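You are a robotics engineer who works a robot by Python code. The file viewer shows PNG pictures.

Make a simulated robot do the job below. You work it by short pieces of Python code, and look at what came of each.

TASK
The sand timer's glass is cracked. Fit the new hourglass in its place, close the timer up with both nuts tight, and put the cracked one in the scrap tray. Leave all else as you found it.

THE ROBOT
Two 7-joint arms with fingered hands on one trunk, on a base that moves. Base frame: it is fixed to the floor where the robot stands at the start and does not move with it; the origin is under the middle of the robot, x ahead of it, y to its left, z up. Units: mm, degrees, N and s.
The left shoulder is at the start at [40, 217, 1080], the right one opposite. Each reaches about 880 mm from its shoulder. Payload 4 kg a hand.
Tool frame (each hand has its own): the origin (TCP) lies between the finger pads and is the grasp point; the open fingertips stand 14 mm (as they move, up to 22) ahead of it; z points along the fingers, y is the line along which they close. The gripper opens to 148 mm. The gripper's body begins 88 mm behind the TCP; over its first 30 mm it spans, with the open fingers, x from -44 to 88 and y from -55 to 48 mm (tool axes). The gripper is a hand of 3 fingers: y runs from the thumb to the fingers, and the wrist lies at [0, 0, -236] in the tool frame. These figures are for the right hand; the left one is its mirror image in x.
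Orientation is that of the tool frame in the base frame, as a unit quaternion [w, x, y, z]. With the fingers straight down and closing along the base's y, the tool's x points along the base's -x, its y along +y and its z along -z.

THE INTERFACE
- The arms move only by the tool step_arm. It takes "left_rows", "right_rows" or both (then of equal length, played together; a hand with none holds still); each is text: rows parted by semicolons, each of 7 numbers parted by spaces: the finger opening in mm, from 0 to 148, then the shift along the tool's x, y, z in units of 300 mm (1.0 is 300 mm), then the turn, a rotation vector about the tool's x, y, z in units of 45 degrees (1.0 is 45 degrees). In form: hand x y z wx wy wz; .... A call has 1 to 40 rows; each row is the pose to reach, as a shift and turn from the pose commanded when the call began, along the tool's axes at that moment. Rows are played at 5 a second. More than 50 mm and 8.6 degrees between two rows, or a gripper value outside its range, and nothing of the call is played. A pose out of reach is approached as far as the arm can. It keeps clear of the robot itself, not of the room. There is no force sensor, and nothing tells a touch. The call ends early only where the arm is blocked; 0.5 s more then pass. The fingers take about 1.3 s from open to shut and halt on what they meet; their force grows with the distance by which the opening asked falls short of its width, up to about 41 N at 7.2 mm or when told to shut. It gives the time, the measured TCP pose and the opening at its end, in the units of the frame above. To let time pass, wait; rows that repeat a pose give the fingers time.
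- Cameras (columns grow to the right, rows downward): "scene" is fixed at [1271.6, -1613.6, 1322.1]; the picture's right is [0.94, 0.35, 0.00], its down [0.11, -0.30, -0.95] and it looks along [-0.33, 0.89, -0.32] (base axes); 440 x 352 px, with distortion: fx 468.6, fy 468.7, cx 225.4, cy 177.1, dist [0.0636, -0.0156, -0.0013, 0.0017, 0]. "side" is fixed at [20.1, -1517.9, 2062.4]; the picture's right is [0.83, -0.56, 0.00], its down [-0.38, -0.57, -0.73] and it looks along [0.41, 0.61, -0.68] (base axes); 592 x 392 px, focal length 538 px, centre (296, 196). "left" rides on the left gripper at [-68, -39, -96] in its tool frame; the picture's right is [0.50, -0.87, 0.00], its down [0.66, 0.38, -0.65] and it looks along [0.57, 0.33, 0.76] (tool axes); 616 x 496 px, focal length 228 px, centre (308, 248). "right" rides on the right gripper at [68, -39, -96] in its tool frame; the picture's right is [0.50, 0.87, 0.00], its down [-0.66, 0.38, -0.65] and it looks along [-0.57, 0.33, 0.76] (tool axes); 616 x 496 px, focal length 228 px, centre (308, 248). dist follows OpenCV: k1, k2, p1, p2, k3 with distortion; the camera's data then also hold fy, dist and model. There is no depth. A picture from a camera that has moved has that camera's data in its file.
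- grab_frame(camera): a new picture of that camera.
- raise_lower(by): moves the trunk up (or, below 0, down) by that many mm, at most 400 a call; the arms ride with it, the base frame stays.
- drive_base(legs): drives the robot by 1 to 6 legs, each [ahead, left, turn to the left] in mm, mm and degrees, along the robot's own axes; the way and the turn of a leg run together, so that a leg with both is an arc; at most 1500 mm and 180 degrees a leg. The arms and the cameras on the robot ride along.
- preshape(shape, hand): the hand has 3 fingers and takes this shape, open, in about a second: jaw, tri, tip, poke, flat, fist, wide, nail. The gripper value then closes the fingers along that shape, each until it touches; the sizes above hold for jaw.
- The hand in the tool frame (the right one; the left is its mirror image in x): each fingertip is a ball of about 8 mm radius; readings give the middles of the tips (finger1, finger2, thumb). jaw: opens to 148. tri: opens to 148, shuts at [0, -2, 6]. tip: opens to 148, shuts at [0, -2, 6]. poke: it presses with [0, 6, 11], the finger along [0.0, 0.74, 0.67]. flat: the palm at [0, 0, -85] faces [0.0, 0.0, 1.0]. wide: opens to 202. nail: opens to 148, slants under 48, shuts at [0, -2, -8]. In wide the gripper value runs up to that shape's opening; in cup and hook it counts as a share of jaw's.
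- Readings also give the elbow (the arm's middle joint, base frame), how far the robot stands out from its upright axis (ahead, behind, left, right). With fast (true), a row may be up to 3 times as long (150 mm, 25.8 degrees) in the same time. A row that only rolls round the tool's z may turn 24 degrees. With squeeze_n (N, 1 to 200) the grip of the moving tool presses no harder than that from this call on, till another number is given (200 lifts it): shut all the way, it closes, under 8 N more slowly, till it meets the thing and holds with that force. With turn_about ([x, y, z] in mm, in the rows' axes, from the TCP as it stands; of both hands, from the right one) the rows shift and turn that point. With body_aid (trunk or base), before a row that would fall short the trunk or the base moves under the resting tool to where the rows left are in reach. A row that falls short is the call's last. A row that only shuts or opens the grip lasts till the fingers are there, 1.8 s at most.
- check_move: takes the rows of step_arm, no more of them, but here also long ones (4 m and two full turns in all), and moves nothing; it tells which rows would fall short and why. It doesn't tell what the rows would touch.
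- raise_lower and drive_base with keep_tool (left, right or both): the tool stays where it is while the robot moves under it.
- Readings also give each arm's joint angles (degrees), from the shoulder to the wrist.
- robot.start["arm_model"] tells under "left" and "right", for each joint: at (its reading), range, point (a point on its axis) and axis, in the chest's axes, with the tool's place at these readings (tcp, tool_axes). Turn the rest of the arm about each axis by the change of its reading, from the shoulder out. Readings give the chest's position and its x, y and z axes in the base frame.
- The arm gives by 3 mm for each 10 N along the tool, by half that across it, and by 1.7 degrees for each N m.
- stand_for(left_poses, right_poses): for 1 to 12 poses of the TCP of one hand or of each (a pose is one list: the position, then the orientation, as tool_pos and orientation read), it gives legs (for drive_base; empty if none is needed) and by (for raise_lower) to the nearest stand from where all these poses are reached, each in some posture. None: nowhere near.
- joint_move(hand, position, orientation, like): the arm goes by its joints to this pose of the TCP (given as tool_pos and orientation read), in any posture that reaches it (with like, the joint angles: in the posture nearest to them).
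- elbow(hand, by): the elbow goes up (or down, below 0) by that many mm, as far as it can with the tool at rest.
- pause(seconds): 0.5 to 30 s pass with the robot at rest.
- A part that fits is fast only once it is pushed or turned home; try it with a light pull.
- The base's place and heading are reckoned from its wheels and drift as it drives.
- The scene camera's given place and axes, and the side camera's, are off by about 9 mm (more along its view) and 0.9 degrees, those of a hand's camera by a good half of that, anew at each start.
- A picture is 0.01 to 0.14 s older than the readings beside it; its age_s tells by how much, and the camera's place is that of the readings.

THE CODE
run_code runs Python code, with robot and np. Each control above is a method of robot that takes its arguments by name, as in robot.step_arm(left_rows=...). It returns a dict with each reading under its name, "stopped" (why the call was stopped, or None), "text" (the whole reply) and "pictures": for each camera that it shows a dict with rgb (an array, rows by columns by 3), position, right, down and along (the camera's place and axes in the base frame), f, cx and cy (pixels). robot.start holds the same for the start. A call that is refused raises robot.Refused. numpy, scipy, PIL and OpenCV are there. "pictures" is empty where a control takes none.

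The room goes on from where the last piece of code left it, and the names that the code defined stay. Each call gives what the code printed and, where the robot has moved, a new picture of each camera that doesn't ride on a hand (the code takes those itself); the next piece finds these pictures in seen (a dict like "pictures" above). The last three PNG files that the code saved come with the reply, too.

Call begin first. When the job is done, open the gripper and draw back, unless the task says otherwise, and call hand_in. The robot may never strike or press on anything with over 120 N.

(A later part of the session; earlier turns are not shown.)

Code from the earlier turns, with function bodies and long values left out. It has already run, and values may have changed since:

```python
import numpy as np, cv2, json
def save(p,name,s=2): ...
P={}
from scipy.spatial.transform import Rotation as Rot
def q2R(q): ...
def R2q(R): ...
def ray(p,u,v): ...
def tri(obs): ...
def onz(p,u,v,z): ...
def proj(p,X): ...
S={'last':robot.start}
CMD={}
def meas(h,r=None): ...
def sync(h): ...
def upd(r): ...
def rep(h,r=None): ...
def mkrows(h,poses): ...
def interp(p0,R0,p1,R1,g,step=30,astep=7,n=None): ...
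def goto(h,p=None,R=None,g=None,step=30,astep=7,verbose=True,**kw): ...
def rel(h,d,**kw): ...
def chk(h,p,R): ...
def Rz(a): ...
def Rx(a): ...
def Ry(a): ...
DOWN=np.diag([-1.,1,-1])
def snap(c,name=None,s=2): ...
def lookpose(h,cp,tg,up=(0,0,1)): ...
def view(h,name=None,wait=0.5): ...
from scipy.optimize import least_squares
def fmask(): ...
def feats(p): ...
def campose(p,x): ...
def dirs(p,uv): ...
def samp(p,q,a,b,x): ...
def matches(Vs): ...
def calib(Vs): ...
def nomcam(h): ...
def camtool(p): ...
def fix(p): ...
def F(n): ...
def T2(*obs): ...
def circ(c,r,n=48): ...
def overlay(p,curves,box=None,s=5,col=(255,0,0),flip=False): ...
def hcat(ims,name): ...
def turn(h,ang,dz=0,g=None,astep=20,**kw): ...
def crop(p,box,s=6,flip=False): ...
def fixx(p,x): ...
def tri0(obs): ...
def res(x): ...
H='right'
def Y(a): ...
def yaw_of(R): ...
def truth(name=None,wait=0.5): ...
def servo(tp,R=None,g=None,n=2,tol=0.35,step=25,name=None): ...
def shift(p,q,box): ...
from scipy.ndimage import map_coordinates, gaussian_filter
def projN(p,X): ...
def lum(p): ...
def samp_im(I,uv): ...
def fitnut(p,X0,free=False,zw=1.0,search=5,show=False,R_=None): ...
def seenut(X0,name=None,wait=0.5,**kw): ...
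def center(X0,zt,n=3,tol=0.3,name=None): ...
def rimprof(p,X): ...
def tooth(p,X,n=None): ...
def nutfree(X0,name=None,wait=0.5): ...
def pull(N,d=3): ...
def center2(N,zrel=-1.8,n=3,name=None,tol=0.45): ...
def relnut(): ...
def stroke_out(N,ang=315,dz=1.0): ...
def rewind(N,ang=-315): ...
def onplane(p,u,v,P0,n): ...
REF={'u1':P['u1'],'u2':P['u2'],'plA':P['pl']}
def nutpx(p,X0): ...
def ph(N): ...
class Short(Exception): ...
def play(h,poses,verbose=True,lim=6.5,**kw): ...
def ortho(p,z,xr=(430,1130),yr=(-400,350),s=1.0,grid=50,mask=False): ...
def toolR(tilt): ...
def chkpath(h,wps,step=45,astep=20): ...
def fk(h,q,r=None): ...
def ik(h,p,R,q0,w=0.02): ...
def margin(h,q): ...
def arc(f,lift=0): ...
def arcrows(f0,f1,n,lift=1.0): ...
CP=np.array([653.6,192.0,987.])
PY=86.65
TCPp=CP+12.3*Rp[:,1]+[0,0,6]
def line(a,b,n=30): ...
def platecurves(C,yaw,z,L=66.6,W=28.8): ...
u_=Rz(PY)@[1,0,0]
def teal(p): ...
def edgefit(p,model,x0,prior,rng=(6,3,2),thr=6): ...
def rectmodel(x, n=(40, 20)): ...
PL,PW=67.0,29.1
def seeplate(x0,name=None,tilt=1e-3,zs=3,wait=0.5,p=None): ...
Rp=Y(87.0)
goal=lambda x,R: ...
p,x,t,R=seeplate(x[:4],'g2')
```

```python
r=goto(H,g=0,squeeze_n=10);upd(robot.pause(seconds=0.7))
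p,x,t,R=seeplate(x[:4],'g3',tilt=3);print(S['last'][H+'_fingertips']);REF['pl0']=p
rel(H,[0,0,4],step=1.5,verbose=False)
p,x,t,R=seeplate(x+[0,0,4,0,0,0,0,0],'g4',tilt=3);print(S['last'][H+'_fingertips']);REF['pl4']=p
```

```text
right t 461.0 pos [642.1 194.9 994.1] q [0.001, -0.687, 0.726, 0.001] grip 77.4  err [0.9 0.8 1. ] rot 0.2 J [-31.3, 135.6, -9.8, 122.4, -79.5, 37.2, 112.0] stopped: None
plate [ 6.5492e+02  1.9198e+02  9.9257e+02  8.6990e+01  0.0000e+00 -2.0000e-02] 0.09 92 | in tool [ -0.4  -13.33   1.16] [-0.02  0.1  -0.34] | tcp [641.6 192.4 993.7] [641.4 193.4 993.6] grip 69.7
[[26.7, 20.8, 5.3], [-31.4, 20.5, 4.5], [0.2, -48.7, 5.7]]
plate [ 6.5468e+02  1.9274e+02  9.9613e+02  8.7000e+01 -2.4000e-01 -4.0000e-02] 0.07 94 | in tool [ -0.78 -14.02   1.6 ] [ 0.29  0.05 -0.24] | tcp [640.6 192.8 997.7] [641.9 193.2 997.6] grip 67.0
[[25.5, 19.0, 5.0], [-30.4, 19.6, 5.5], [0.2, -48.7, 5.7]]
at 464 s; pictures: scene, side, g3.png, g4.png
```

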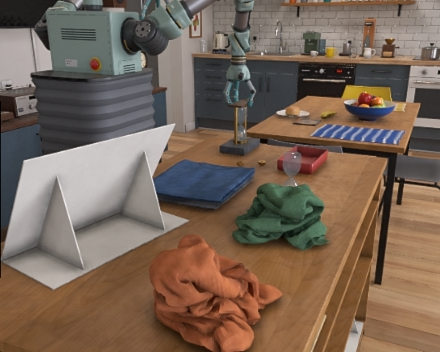

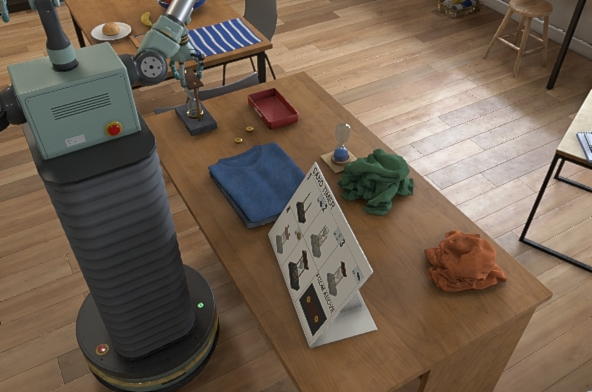

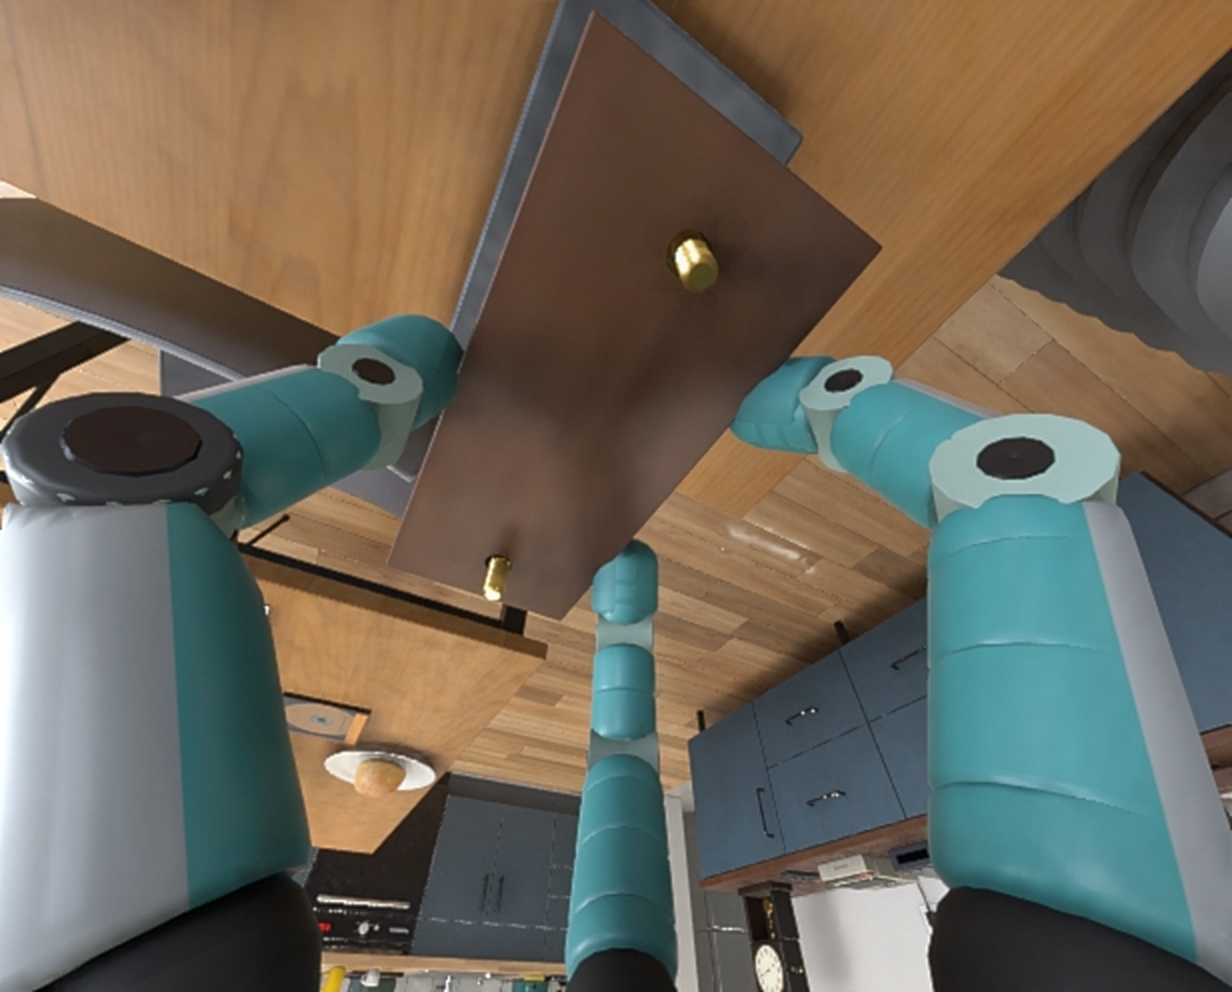

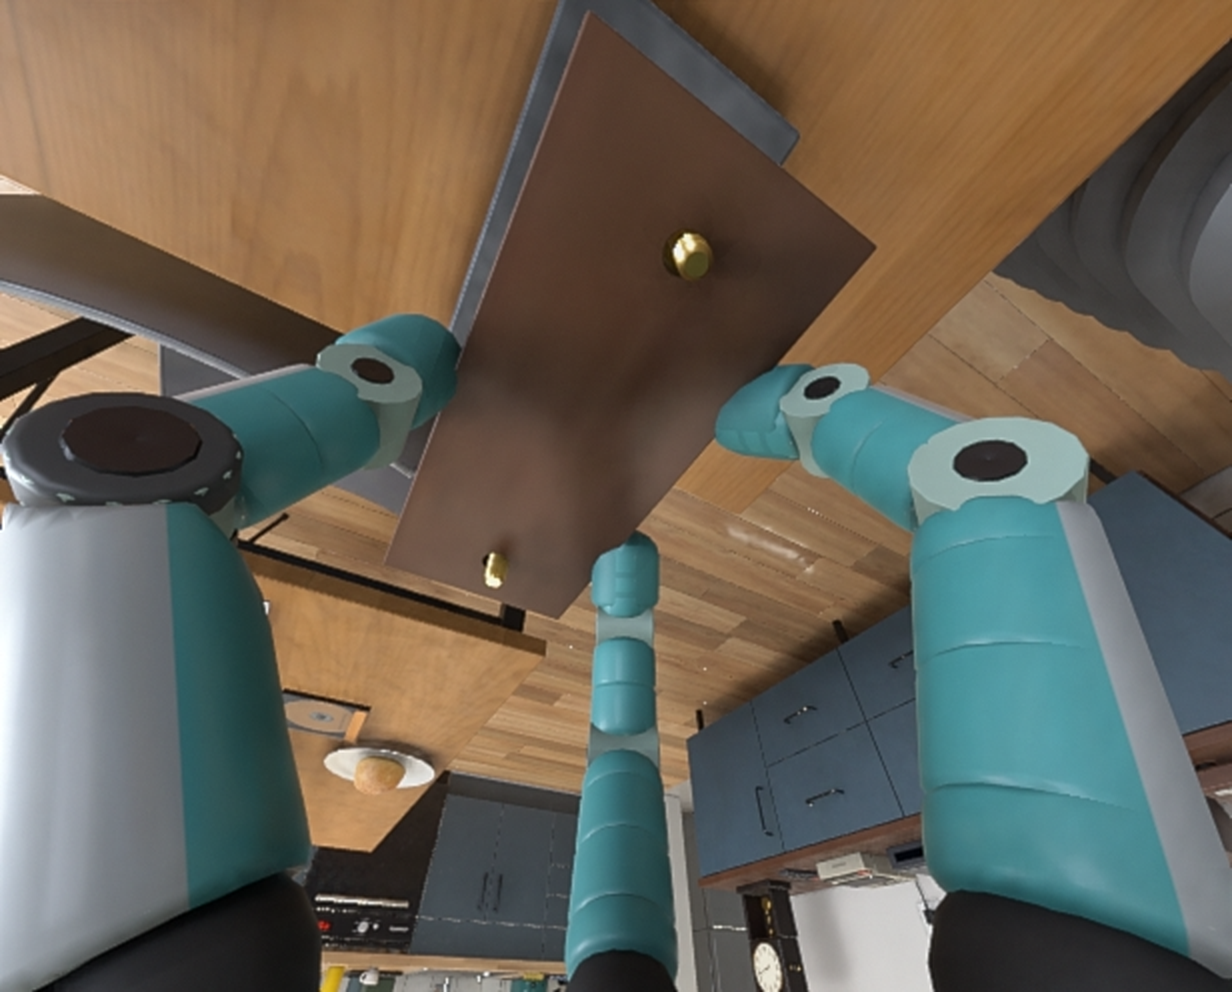

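```python
rel(H,1.3*Rp[:,1],verbose=False);upd(robot.pause(seconds=1.0))
p,x,t,R=seeplate(x,'g3',tilt=3);print(S['last'][H+'_fingertips']);REF['pl4']=p
rel(H,[0,0,7],step=1.5,verbose=False)
p,x,t,R=seeplate(x+[0,0,7,0,0,0,0,0],'g4',tilt=3);print(S['last'][H+'_fingertips']);REF['pl11']=p
hcat([crop(P[n],(320,100,370,155),7) for n in ['g2','g3','g4']],'z.png')
```

```text
plate [6.5423e+02 1.9210e+02 9.9563e+02 8.7060e+01 3.0000e-02 3.2000e-01] 0.08 91 | in tool [ -1.03 -14.78   1.38] [-0.05  0.42 -0.12] | tcp [639.4 191.9 997. ] [641.2 193.6 997.2] grip 67.9
[[24.3, 18.5, 5.1], [-30.4, 19.6, 5.5], [0.6, -49.7, 6.4]]
plate [ 6.5470e+02  1.9301e+02  1.0027e+03  8.6960e+01 -2.0000e-02  8.4000e-01] 0.08 93 | in tool [ -1.07 -14.81   1.48] [-0.07  0.85 -0.12] | tcp [ 639.8  192.8 1004.2] [ 641.   192.8 1003.9] grip 67.9
[[24.3, 18.5, 5.1], [-30.4, 19.6, 5.5], [0.6, -49.7, 6.4]]
at 468 s; pictures: scene, side, g3.png, g4.png, z.png
```

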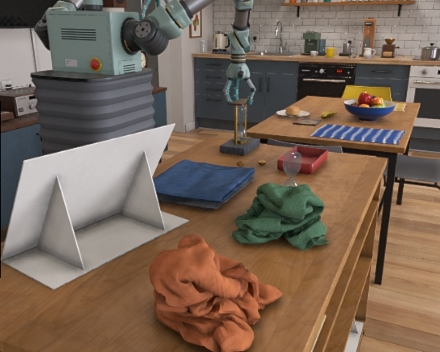

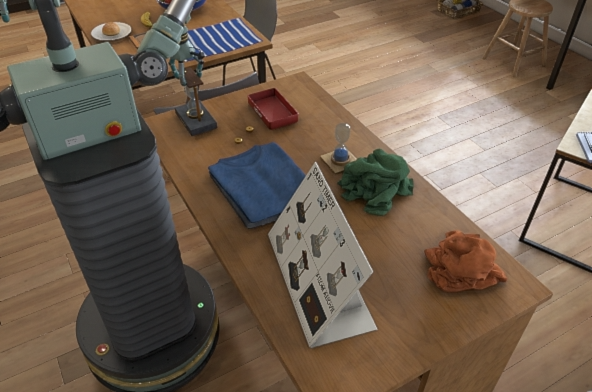

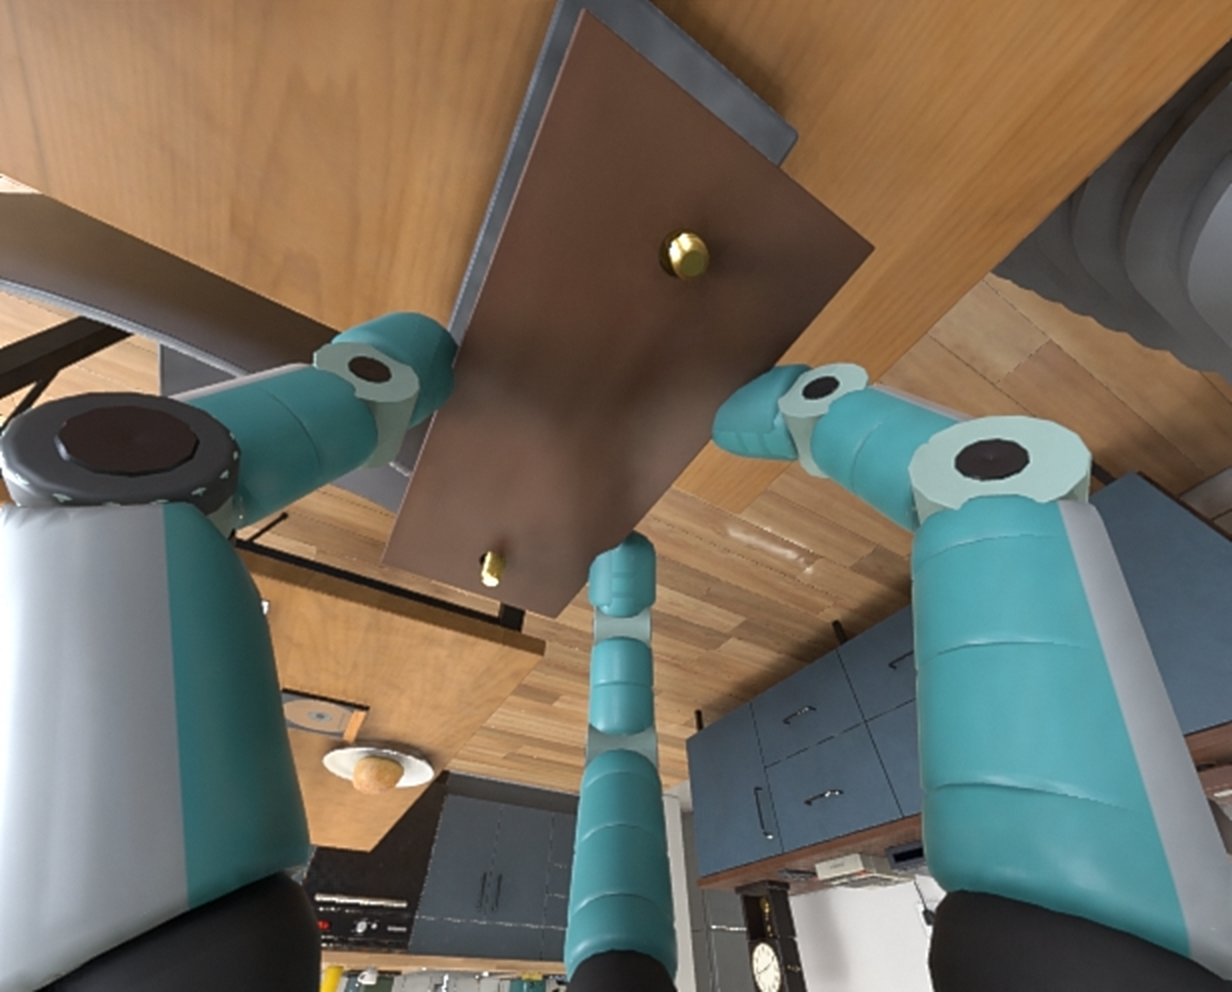

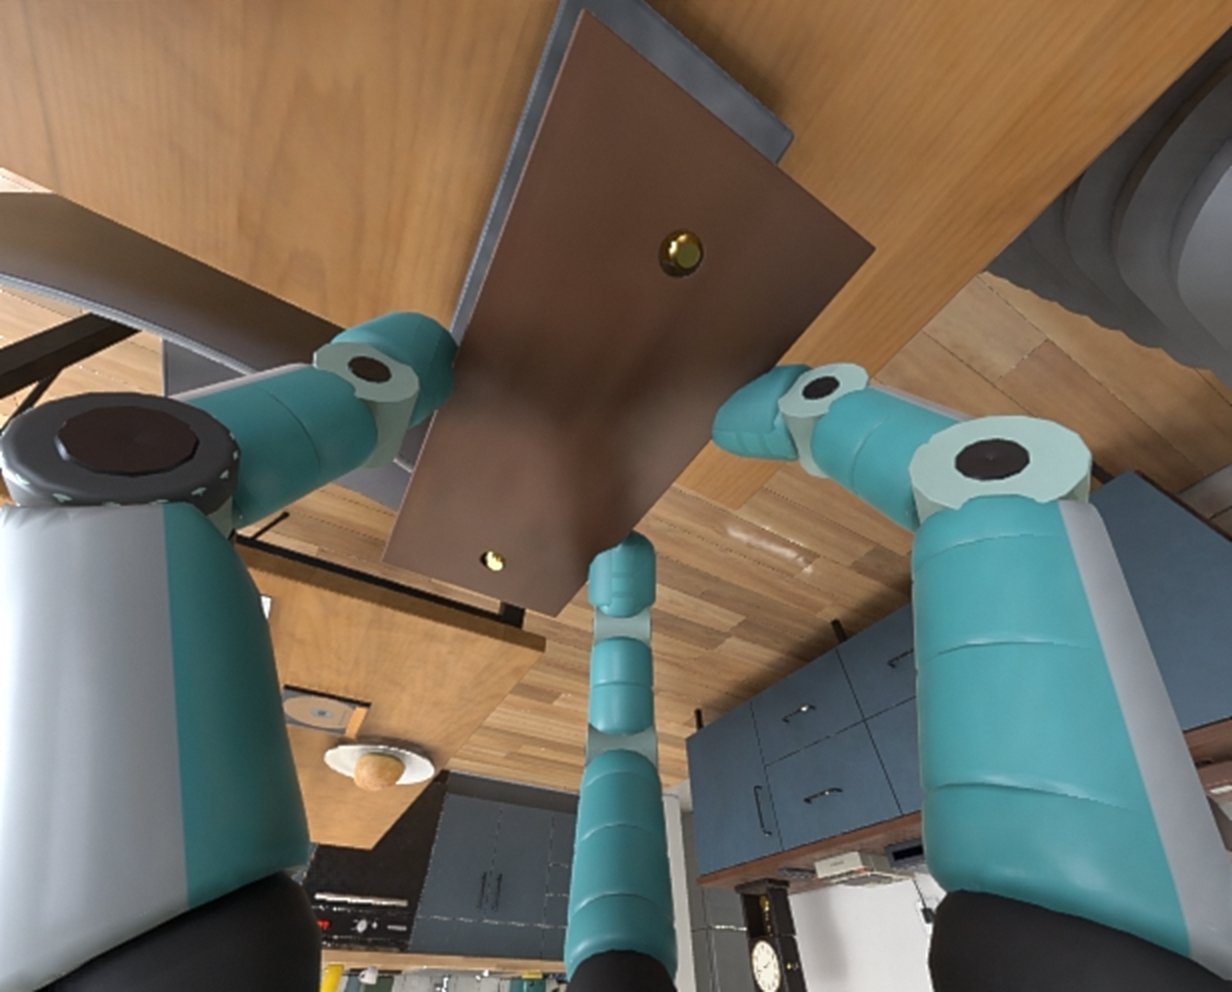

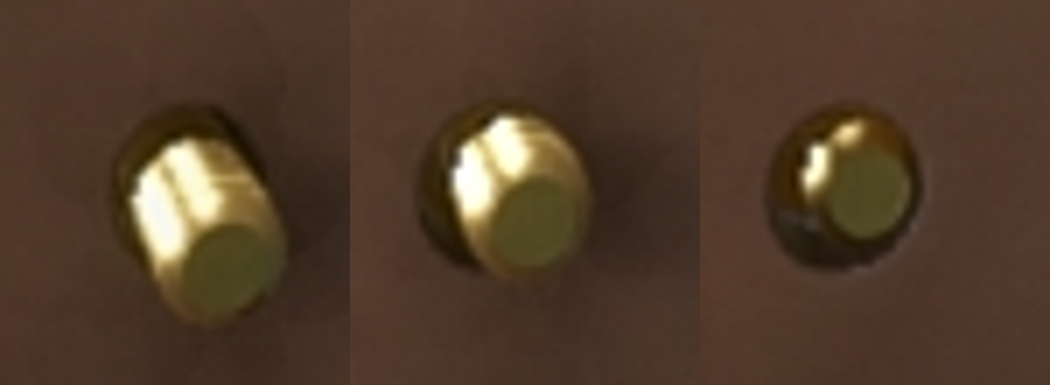

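```python
rel(H,0.7*Rp[:,1]+[0,0,5],step=1.5,verbose=False)
p,x,t,R=seeplate(x+[0,0,5,0,0,0,0,0],'g3',tilt=3);REF['pl16']=p
rel(H,[0,0,6],step=1.5,verbose=False)
p,x,t,R=seeplate(x+[0,0,6,0,0,0,0,0],'g4',tilt=3);REF['pl22']=p
rel(H,[0,0,10],step=3,verbose=False)
p,x,t,R=seeplate(x+[0,0,10,0,0,0,0,0],'g5',tilt=3);REF['pl32']=p
hcat([crop(P[n],(320,100,370,155),7) for n in ['g3','g4','g5']],'z.png')
rel(H,[0,0,25],step=8)
crop(snap('scene'),(205,60,285,160),7).save('z2.png')
```

```text
plate [ 654.    192.91 1009.84   87.1    -5.47    1.19] 0.11 84 | in tool [ -1.3  -14.83  -0.98] [ 5.39  1.17 -0.2 ] | tcp [ 639.1  192.4 1008.8] [ 641.1  192.5 1009.2] grip 68.5
plate [ 6.55130e+02  1.91470e+02  1.01403e+03  8.65600e+01 -2.77000e+00
 -1.20000e-01] 0.12 94 | in tool [ -1.14 -15.42   0.38] [ 2.69 -0.07  0.33] | tcp [ 639.7  191.2 1014.4] [ 641.2  192.8 1015. ] grip 68.1
plate [ 6.55170e+02  1.92670e+02  1.02286e+03  8.64100e+01 -2.00000e-01
 -2.30000e-01] 0.07 93 | in tool [ -1.06 -15.63   1.39] [ 0.14 -0.16  0.37] | tcp [ 639.5  192.5 1024.2] [ 641.1  194.8 1025. ] grip 68.1
right t 474.4 pos [ 639.4  192.1 1050.4] q [0.001, -0.687, 0.727, 0.001] grip 68.1  err [ 0.2 -2.1  0.3] rot 0.3 J [-20.4, 134.1, -8.2, 122.6, -76.9, 50.6, 103.6] stopped: None
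at 474 s; pictures: scene, side, g5.png, z.png, z2.png
```

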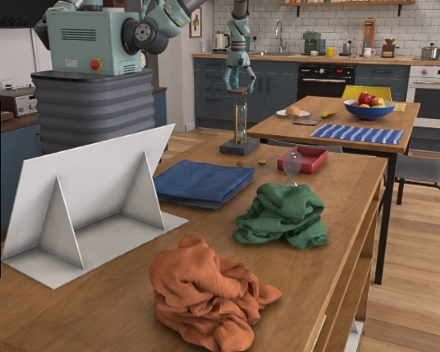

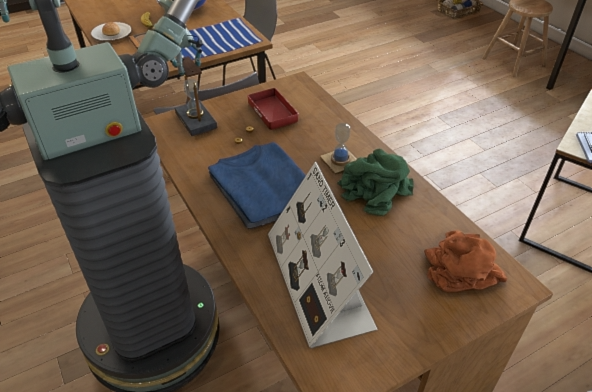

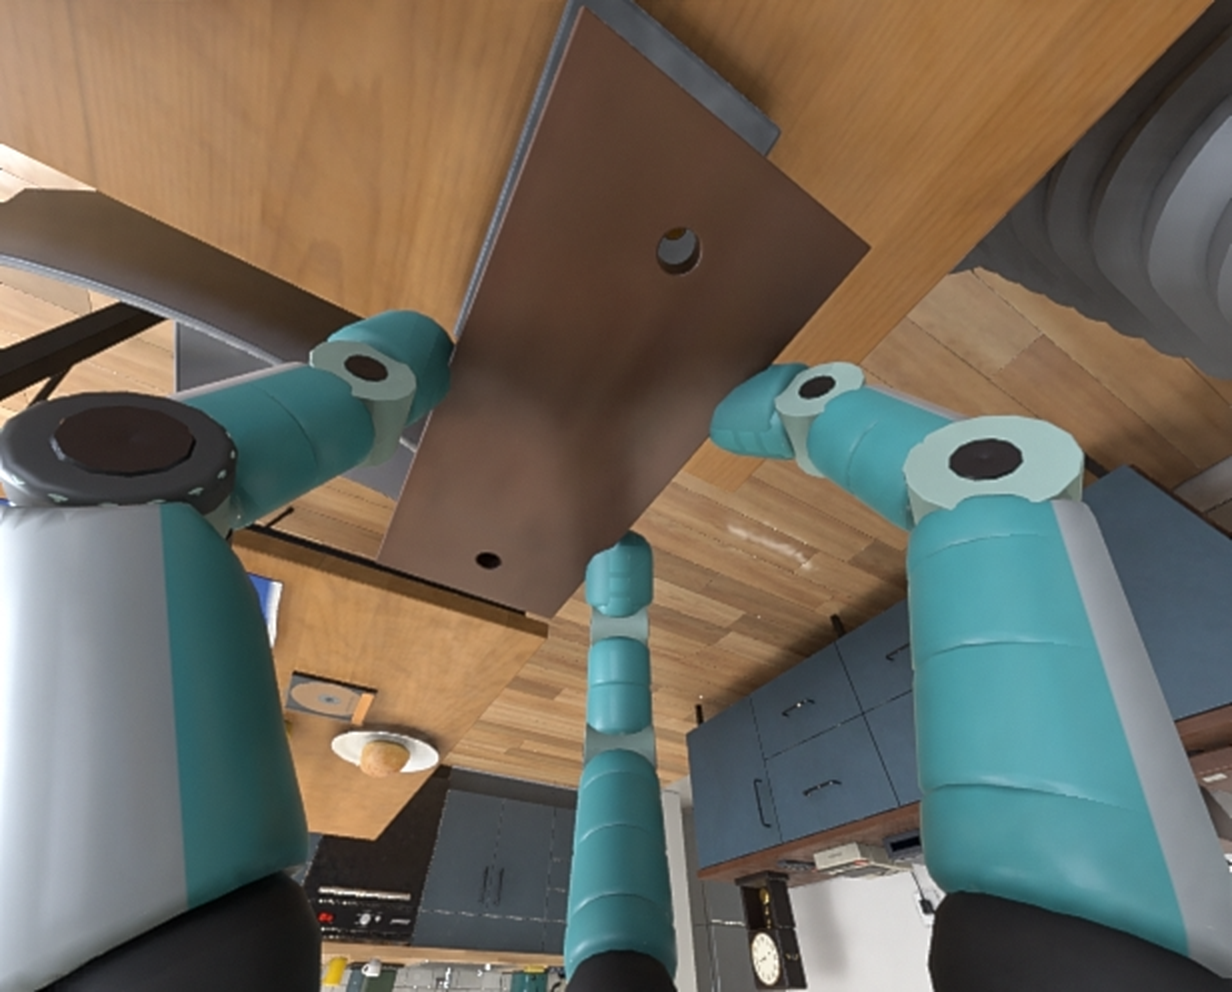

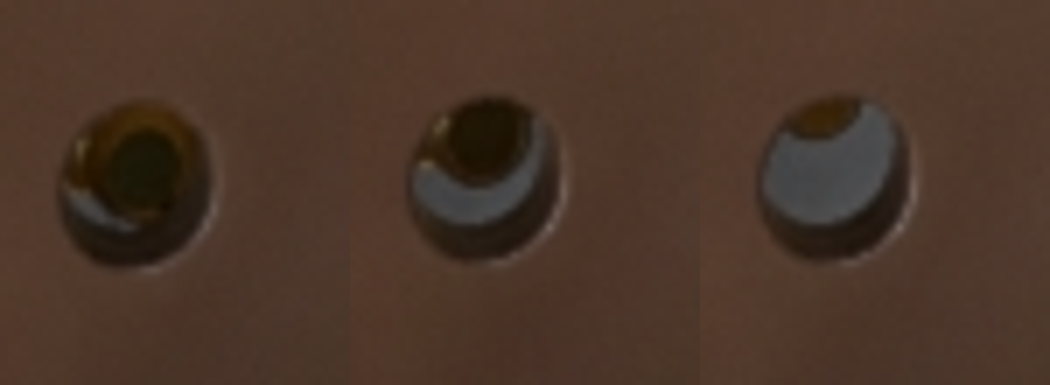

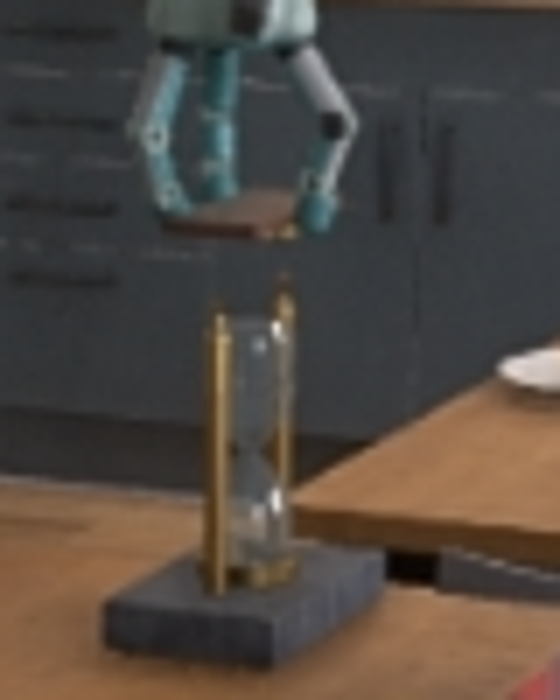

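```python
goto(H,[781,186,1050],step=20)
goto(H,[781,186,880],step=20);print(S['last'][H+'_elbow'])
p=view(H,'g5')
```

```text
right t 476.5 pos [ 782.7  184.9 1051.1] q [0.001, -0.687, 0.727, 0.001] grip 68.1  err [ 1.7 -1.1  1.1] rot 0.3 J [-13.9, 124.4, -20.0, 100.7, -73.3, 62.3, 71.2] stopped: None
right t 478.8 pos [783.7 185.6 880.1] q [0.001, -0.687, 0.727, 0.001] grip 68.1  err [ 2.7 -0.4  0.1] rot 0.3 J [-47.6, 114.6, -3.8, 95.4, -81.2, 42.5, 85.4] stopped: None
[761.1, 2.0, 1334.6]
at 479 s; pictures: scene, side, g5.png
```

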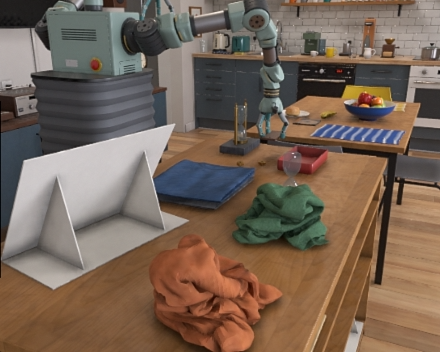

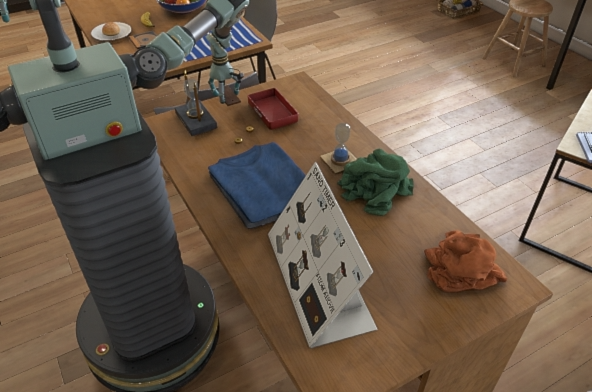

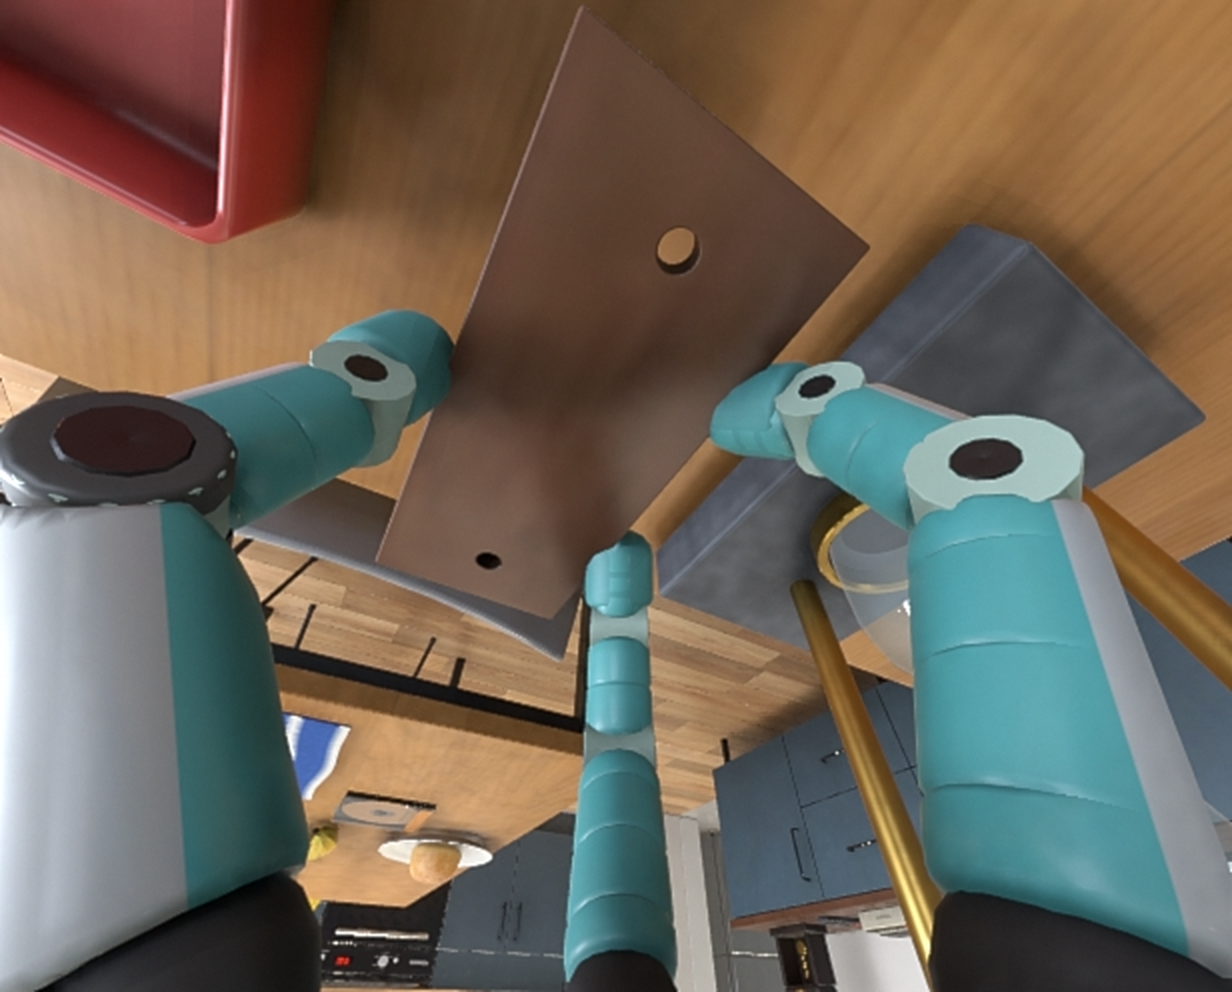

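```python
p=servo([781,186,826],n=1,tol=0.8,step=10)
x=np.array([796.5,185,824.6,86.5,0,0,PL,PW])
for dz in [-7,-2.5,-2,-1.5]:
    rel(H,[0,0,dz],step=3,verbose=False);print(CMD[H][0].round(1))
    p,x,t,R=seeplate([*x[:2],x[2]+dz,x[3]],'g4')
```

```text
servo err [ 0.59 -0.55  0.55] [ 0.05 -0.03 -0.19] J [-63.9, 115.1, 5.5, 90.5, -79.1, 35.6, 87.1] it 0
[781. 186. 819.]
plate [798.9  185.42 818.26  86.42   0.     0.  ] 0.08 95 | in tool [ -1.14 -16.39   1.15] [-0.05  0.19  0.37] | tcp [782.5 185.2 819.4] [782.1 186.4 820. ] grip 68.1
[781.  186.  816.5]
plate [799.23 184.64 816.85  86.5    0.     0.  ] 0.1 96 | in tool [ -1.13 -16.38   1.23] [-0.12  0.1   0.35] | tcp [782.8 184.4 818. ] [783.3 184.9 819. ] grip 68.1
[781.  186.  814.5]
plate [798.64 185.2  817.44  86.42  -0.     0.  ] 0.11 96 | in tool [ -1.16 -16.4    1.1 ] [-0.43  0.26  0.38] | tcp [782.2 185.  818.4] [783.5 184.4 818.7] grip 68.1
right t 486.2 pos [785.  186.  818.5] q [0.003, -0.687, 0.727, -0.002] grip 68.1  err [4.  0.  5.5] rot 0.5 J [-66.1, 121.5, -1.7, 89.5, -63.1, 25.7, 81.8] stopped: None
[]
Traceback (most recent call last):
  File "code75", line 5, in <module>
    rel(H,[0,0,dz],step=3,verbose=False);print(CMD[H][0].round(1))
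    ~~~^^^^^^^^^^^^^^^^^^^^^^^^^^^^^^^^^
  File "code3", line 46, in rel
    def rel(h,d,**kw): return goto(h,CMD[h][0]+np.array(d,float),**kw)
                              ~~~~^^^^^^^^^^^^^^^^^^^^^^^^^^^^^^^^^^^^
  File "code3", line 45, in goto
    return play(h,interp(p0,R0,p,R,g,step,astep),verbose,**kw)
  File "code50", line 12, in play
    raise Short('fell short')
Short: fell short
at 486 s; pictures: scene, side, g4.png
```

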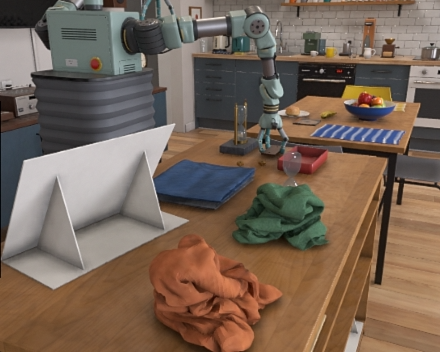

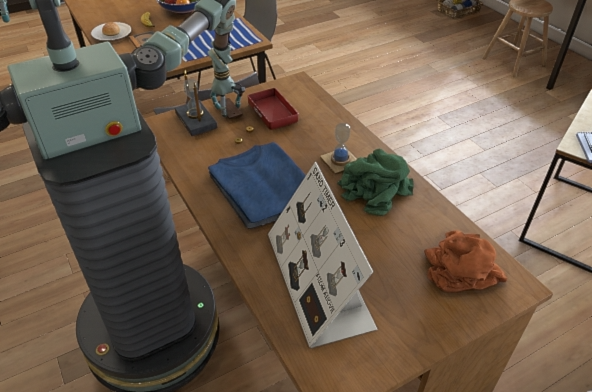

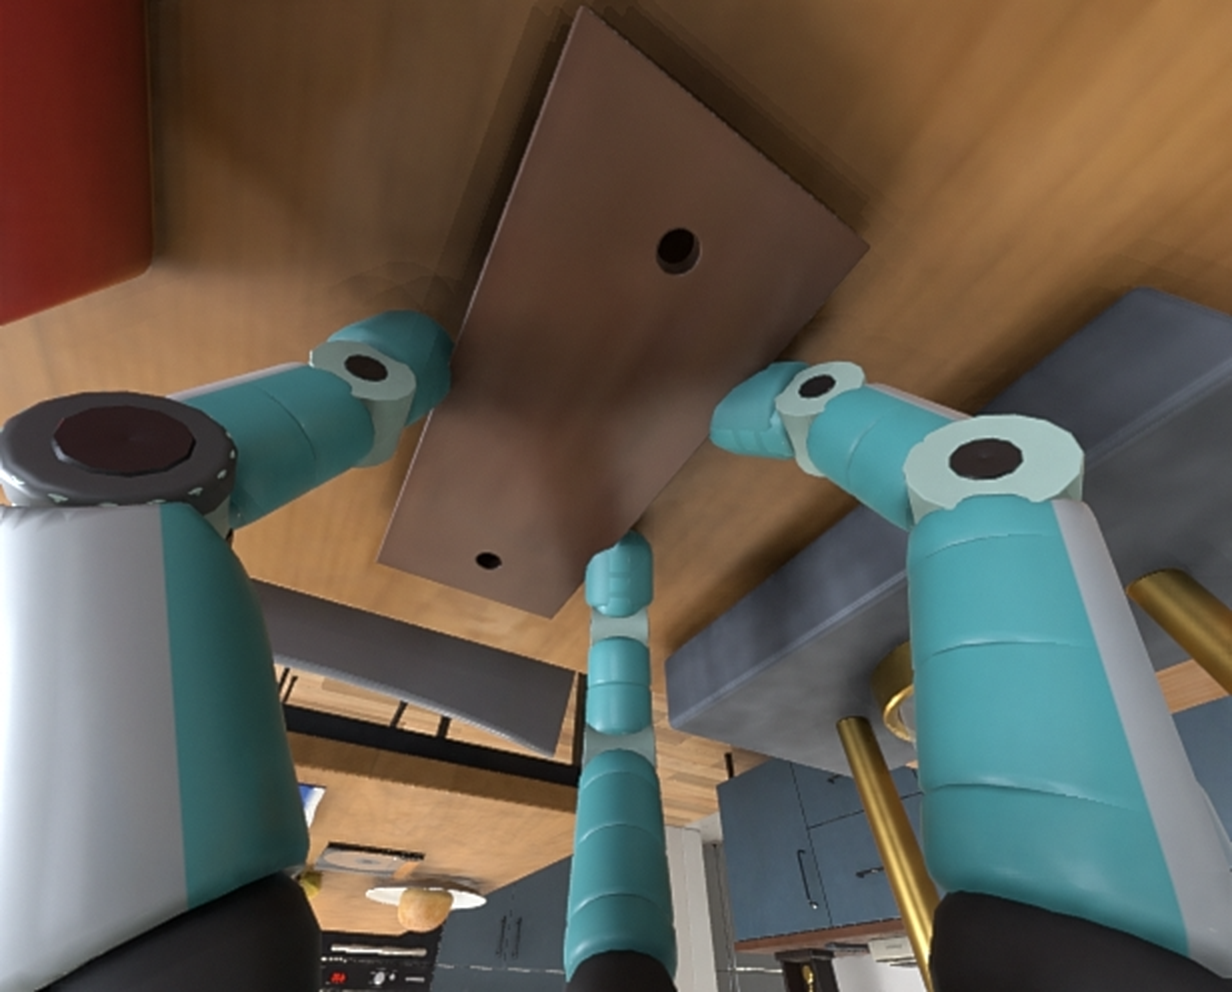

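```python
goto(H,[781,186,840],step=6)
r=upd(robot.raise_lower(by=-55,keep_tool='right'));sync(H);sync('left');rep(H);print(r['chest position'],r[H+'_elbow'])
p=servo([781,186,824],Y(87),n=1,tol=0.8,step=6)
x=np.array([797.5,185,822.8,86.5,0,0,PL,PW])
for dz in [-5,-2.5,-2,-1.5]:
    rel(H,[0,0,dz],step=3,verbose=False);print(CMD[H][0].round(1),S['last'][H+'_joint angles'])
    p,x,t,R=seeplate([*x[:2],x[2]+dz/2,x[3]],'g4')
```

```text
right t 487.5 pos [784.2 184.4 844.2] q [0.004, -0.687, 0.727, -0.001] grip 68.1  err [ 3.2 -1.6  4.2] rot 0.5 J [-59.2, 122.0, -6.3, 92.6, -63.8, 27.2, 82.0] stopped: None
right t 489.1 pos [782.3 185.3 844.9] q [0.004, -0.687, 0.727, -0.001] grip 68.1  err [0. 0. 0.] rot 0.0 J [-45.2, 123.7, -14.5, 97.4, -63.6, 32.7, 79.4] stopped: None
[207.8, -137.3, 1201.2] [736.7, 34.1, 1320.0]
servo err [-0.8   0.71  1.35] [-0.05  0.19  0.41] J [-50.2, 122.7, -10.9, 95.1, -63.3, 32.0, 78.6] it 1
[781. 186. 819.] [-51.3, 122.6, -10.3, 94.8, -63.3, 31.6, 78.9]
plate [797.49 186.97 819.09  87.04   0.     0.  ] 0.16 96 | in tool [ -1.13 -16.33   1.32] [ 0.11 -0.03  0.28] | tcp [781.1 186.6 820.4] [782.8 187.8 820.2] grip 68.1
[781.  186.  816.5] [-52.0, 122.5, -10.0, 94.6, -63.3, 31.2, 79.0]
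plate [797.69 185.93 816.03  87.09   0.     0.  ] 0.12 96 | in tool [ -1.12 -16.35   1.34] [ 0.02 -0.03  0.3 ] | tcp [781.3 185.6 817.4] [781.7 186.1 818.5] grip 68.1
[781.  186.  814.5] [-52.5, 122.4, -9.7, 94.3, -63.2, 31.1, 78.9]
plate [798.75 186.69 812.55  86.9    0.     0.  ] 0.14 96 | in tool [ -1.12 -16.37   1.33] [ 0.06 -0.03  0.32] | tcp [782.3 186.4 813.9] [781.6 186.6 816.4] grip 68.1
[781. 186. 813.] [-52.8, 122.4, -9.5, 94.3, -63.2, 31.0, 79.0]
plate [798.38 186.8  813.15  87.06   0.     0.  ] 0.11 97 | in tool [ -1.12 -16.31   1.1 ] [ 0.01 -0.05  0.31] | tcp [782.  186.4 814.3] [782.3 186.4 815.2] grip 68.1
at 496 s; pictures: scene, side, g4.png
```

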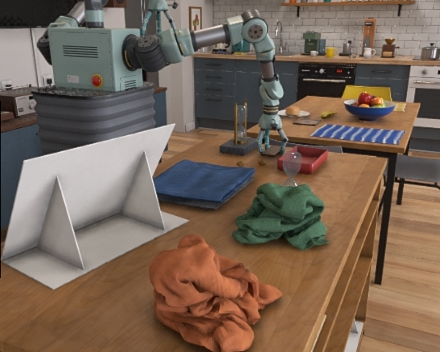

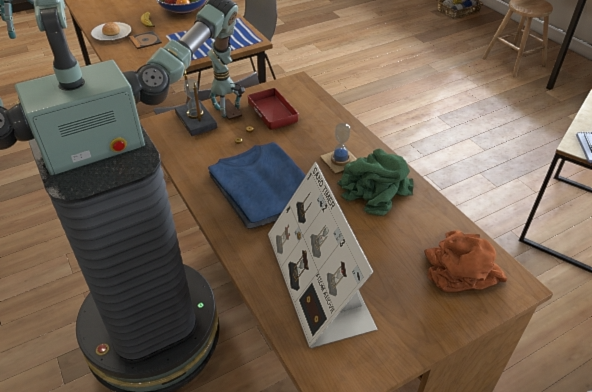

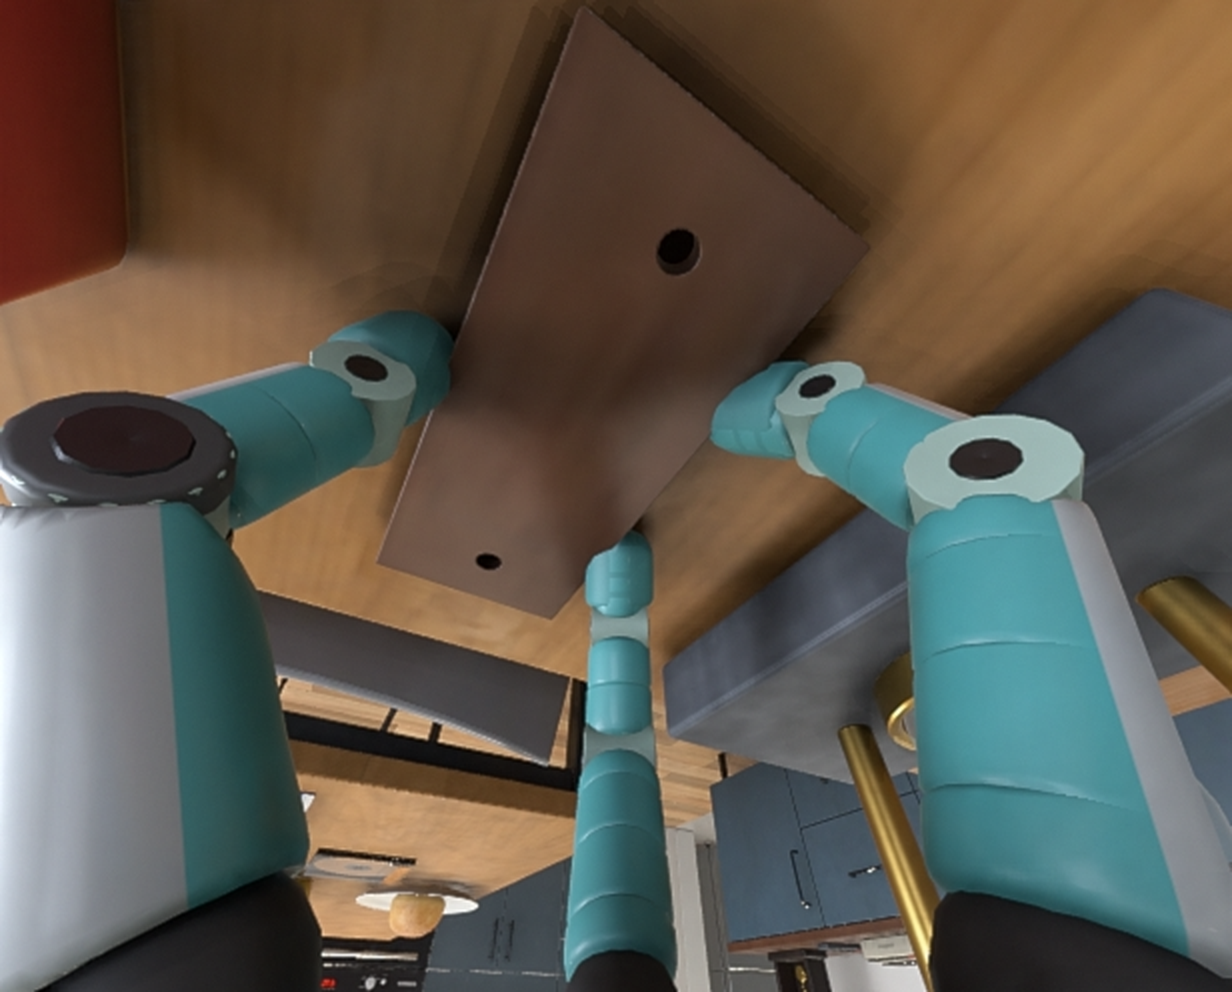

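```python
rel(H,[0,0,-0.7],verbose=False)
goto(H,g=88,verbose=False);goto(H,g=104,verbose=False)
p,x,t,R=seeplate([*x[:2],812,x[3]],'g3')
rel(H,[0,0,30],step=8,verbose=False)
p,x,t,R=seeplate([*x[:2],812,x[3]],'g4');PLT=x.copy()
goto(H,[781,186,1050],step=25)
goto(H,[654,192,1050],step=25)
p=view(H,'h1')
```

```text
plate [797.65 185.27 812.7   85.94  -0.    -0.  ] 0.2 72 | in tool [ -0.98 -16.4    1.11] [ 0.2  -0.06  1.43] | tcp [781.2 185.  813.9] [784.1 186.4 815.1] grip 98.9
plate [795.07 186.24 813.36  86.86   0.     0.  ] 0.11 113 | in tool [ -2.14 -12.75  29.78] [ 0.09 -0.08  0.45] | tcp [782.3 184.7 843.2] [782.3 185.  842.6] grip 105.1
right t 504.7 pos [ 783.   186.3 1052.1] q [-0.001, -0.69, 0.724, 0.001] grip 105.1  err [2.  0.3 2.1] rot 0.3 J [-13.5, 135.4, -25.4, 98.4, -57.0, 62.1, 58.9] stopped: None
right t 506.6 pos [ 654.7  192.1 1051.6] q [-0.001, -0.69, 0.724, 0.0] grip 105.1  err [0.7 0.1 1.6] rot 0.3 J [-11.5, 135.3, -9.5, 118.5, -71.1, 61.6, 90.5] stopped: None
at 507 s; pictures: scene, side, g3.png, g4.png, h1.png
```

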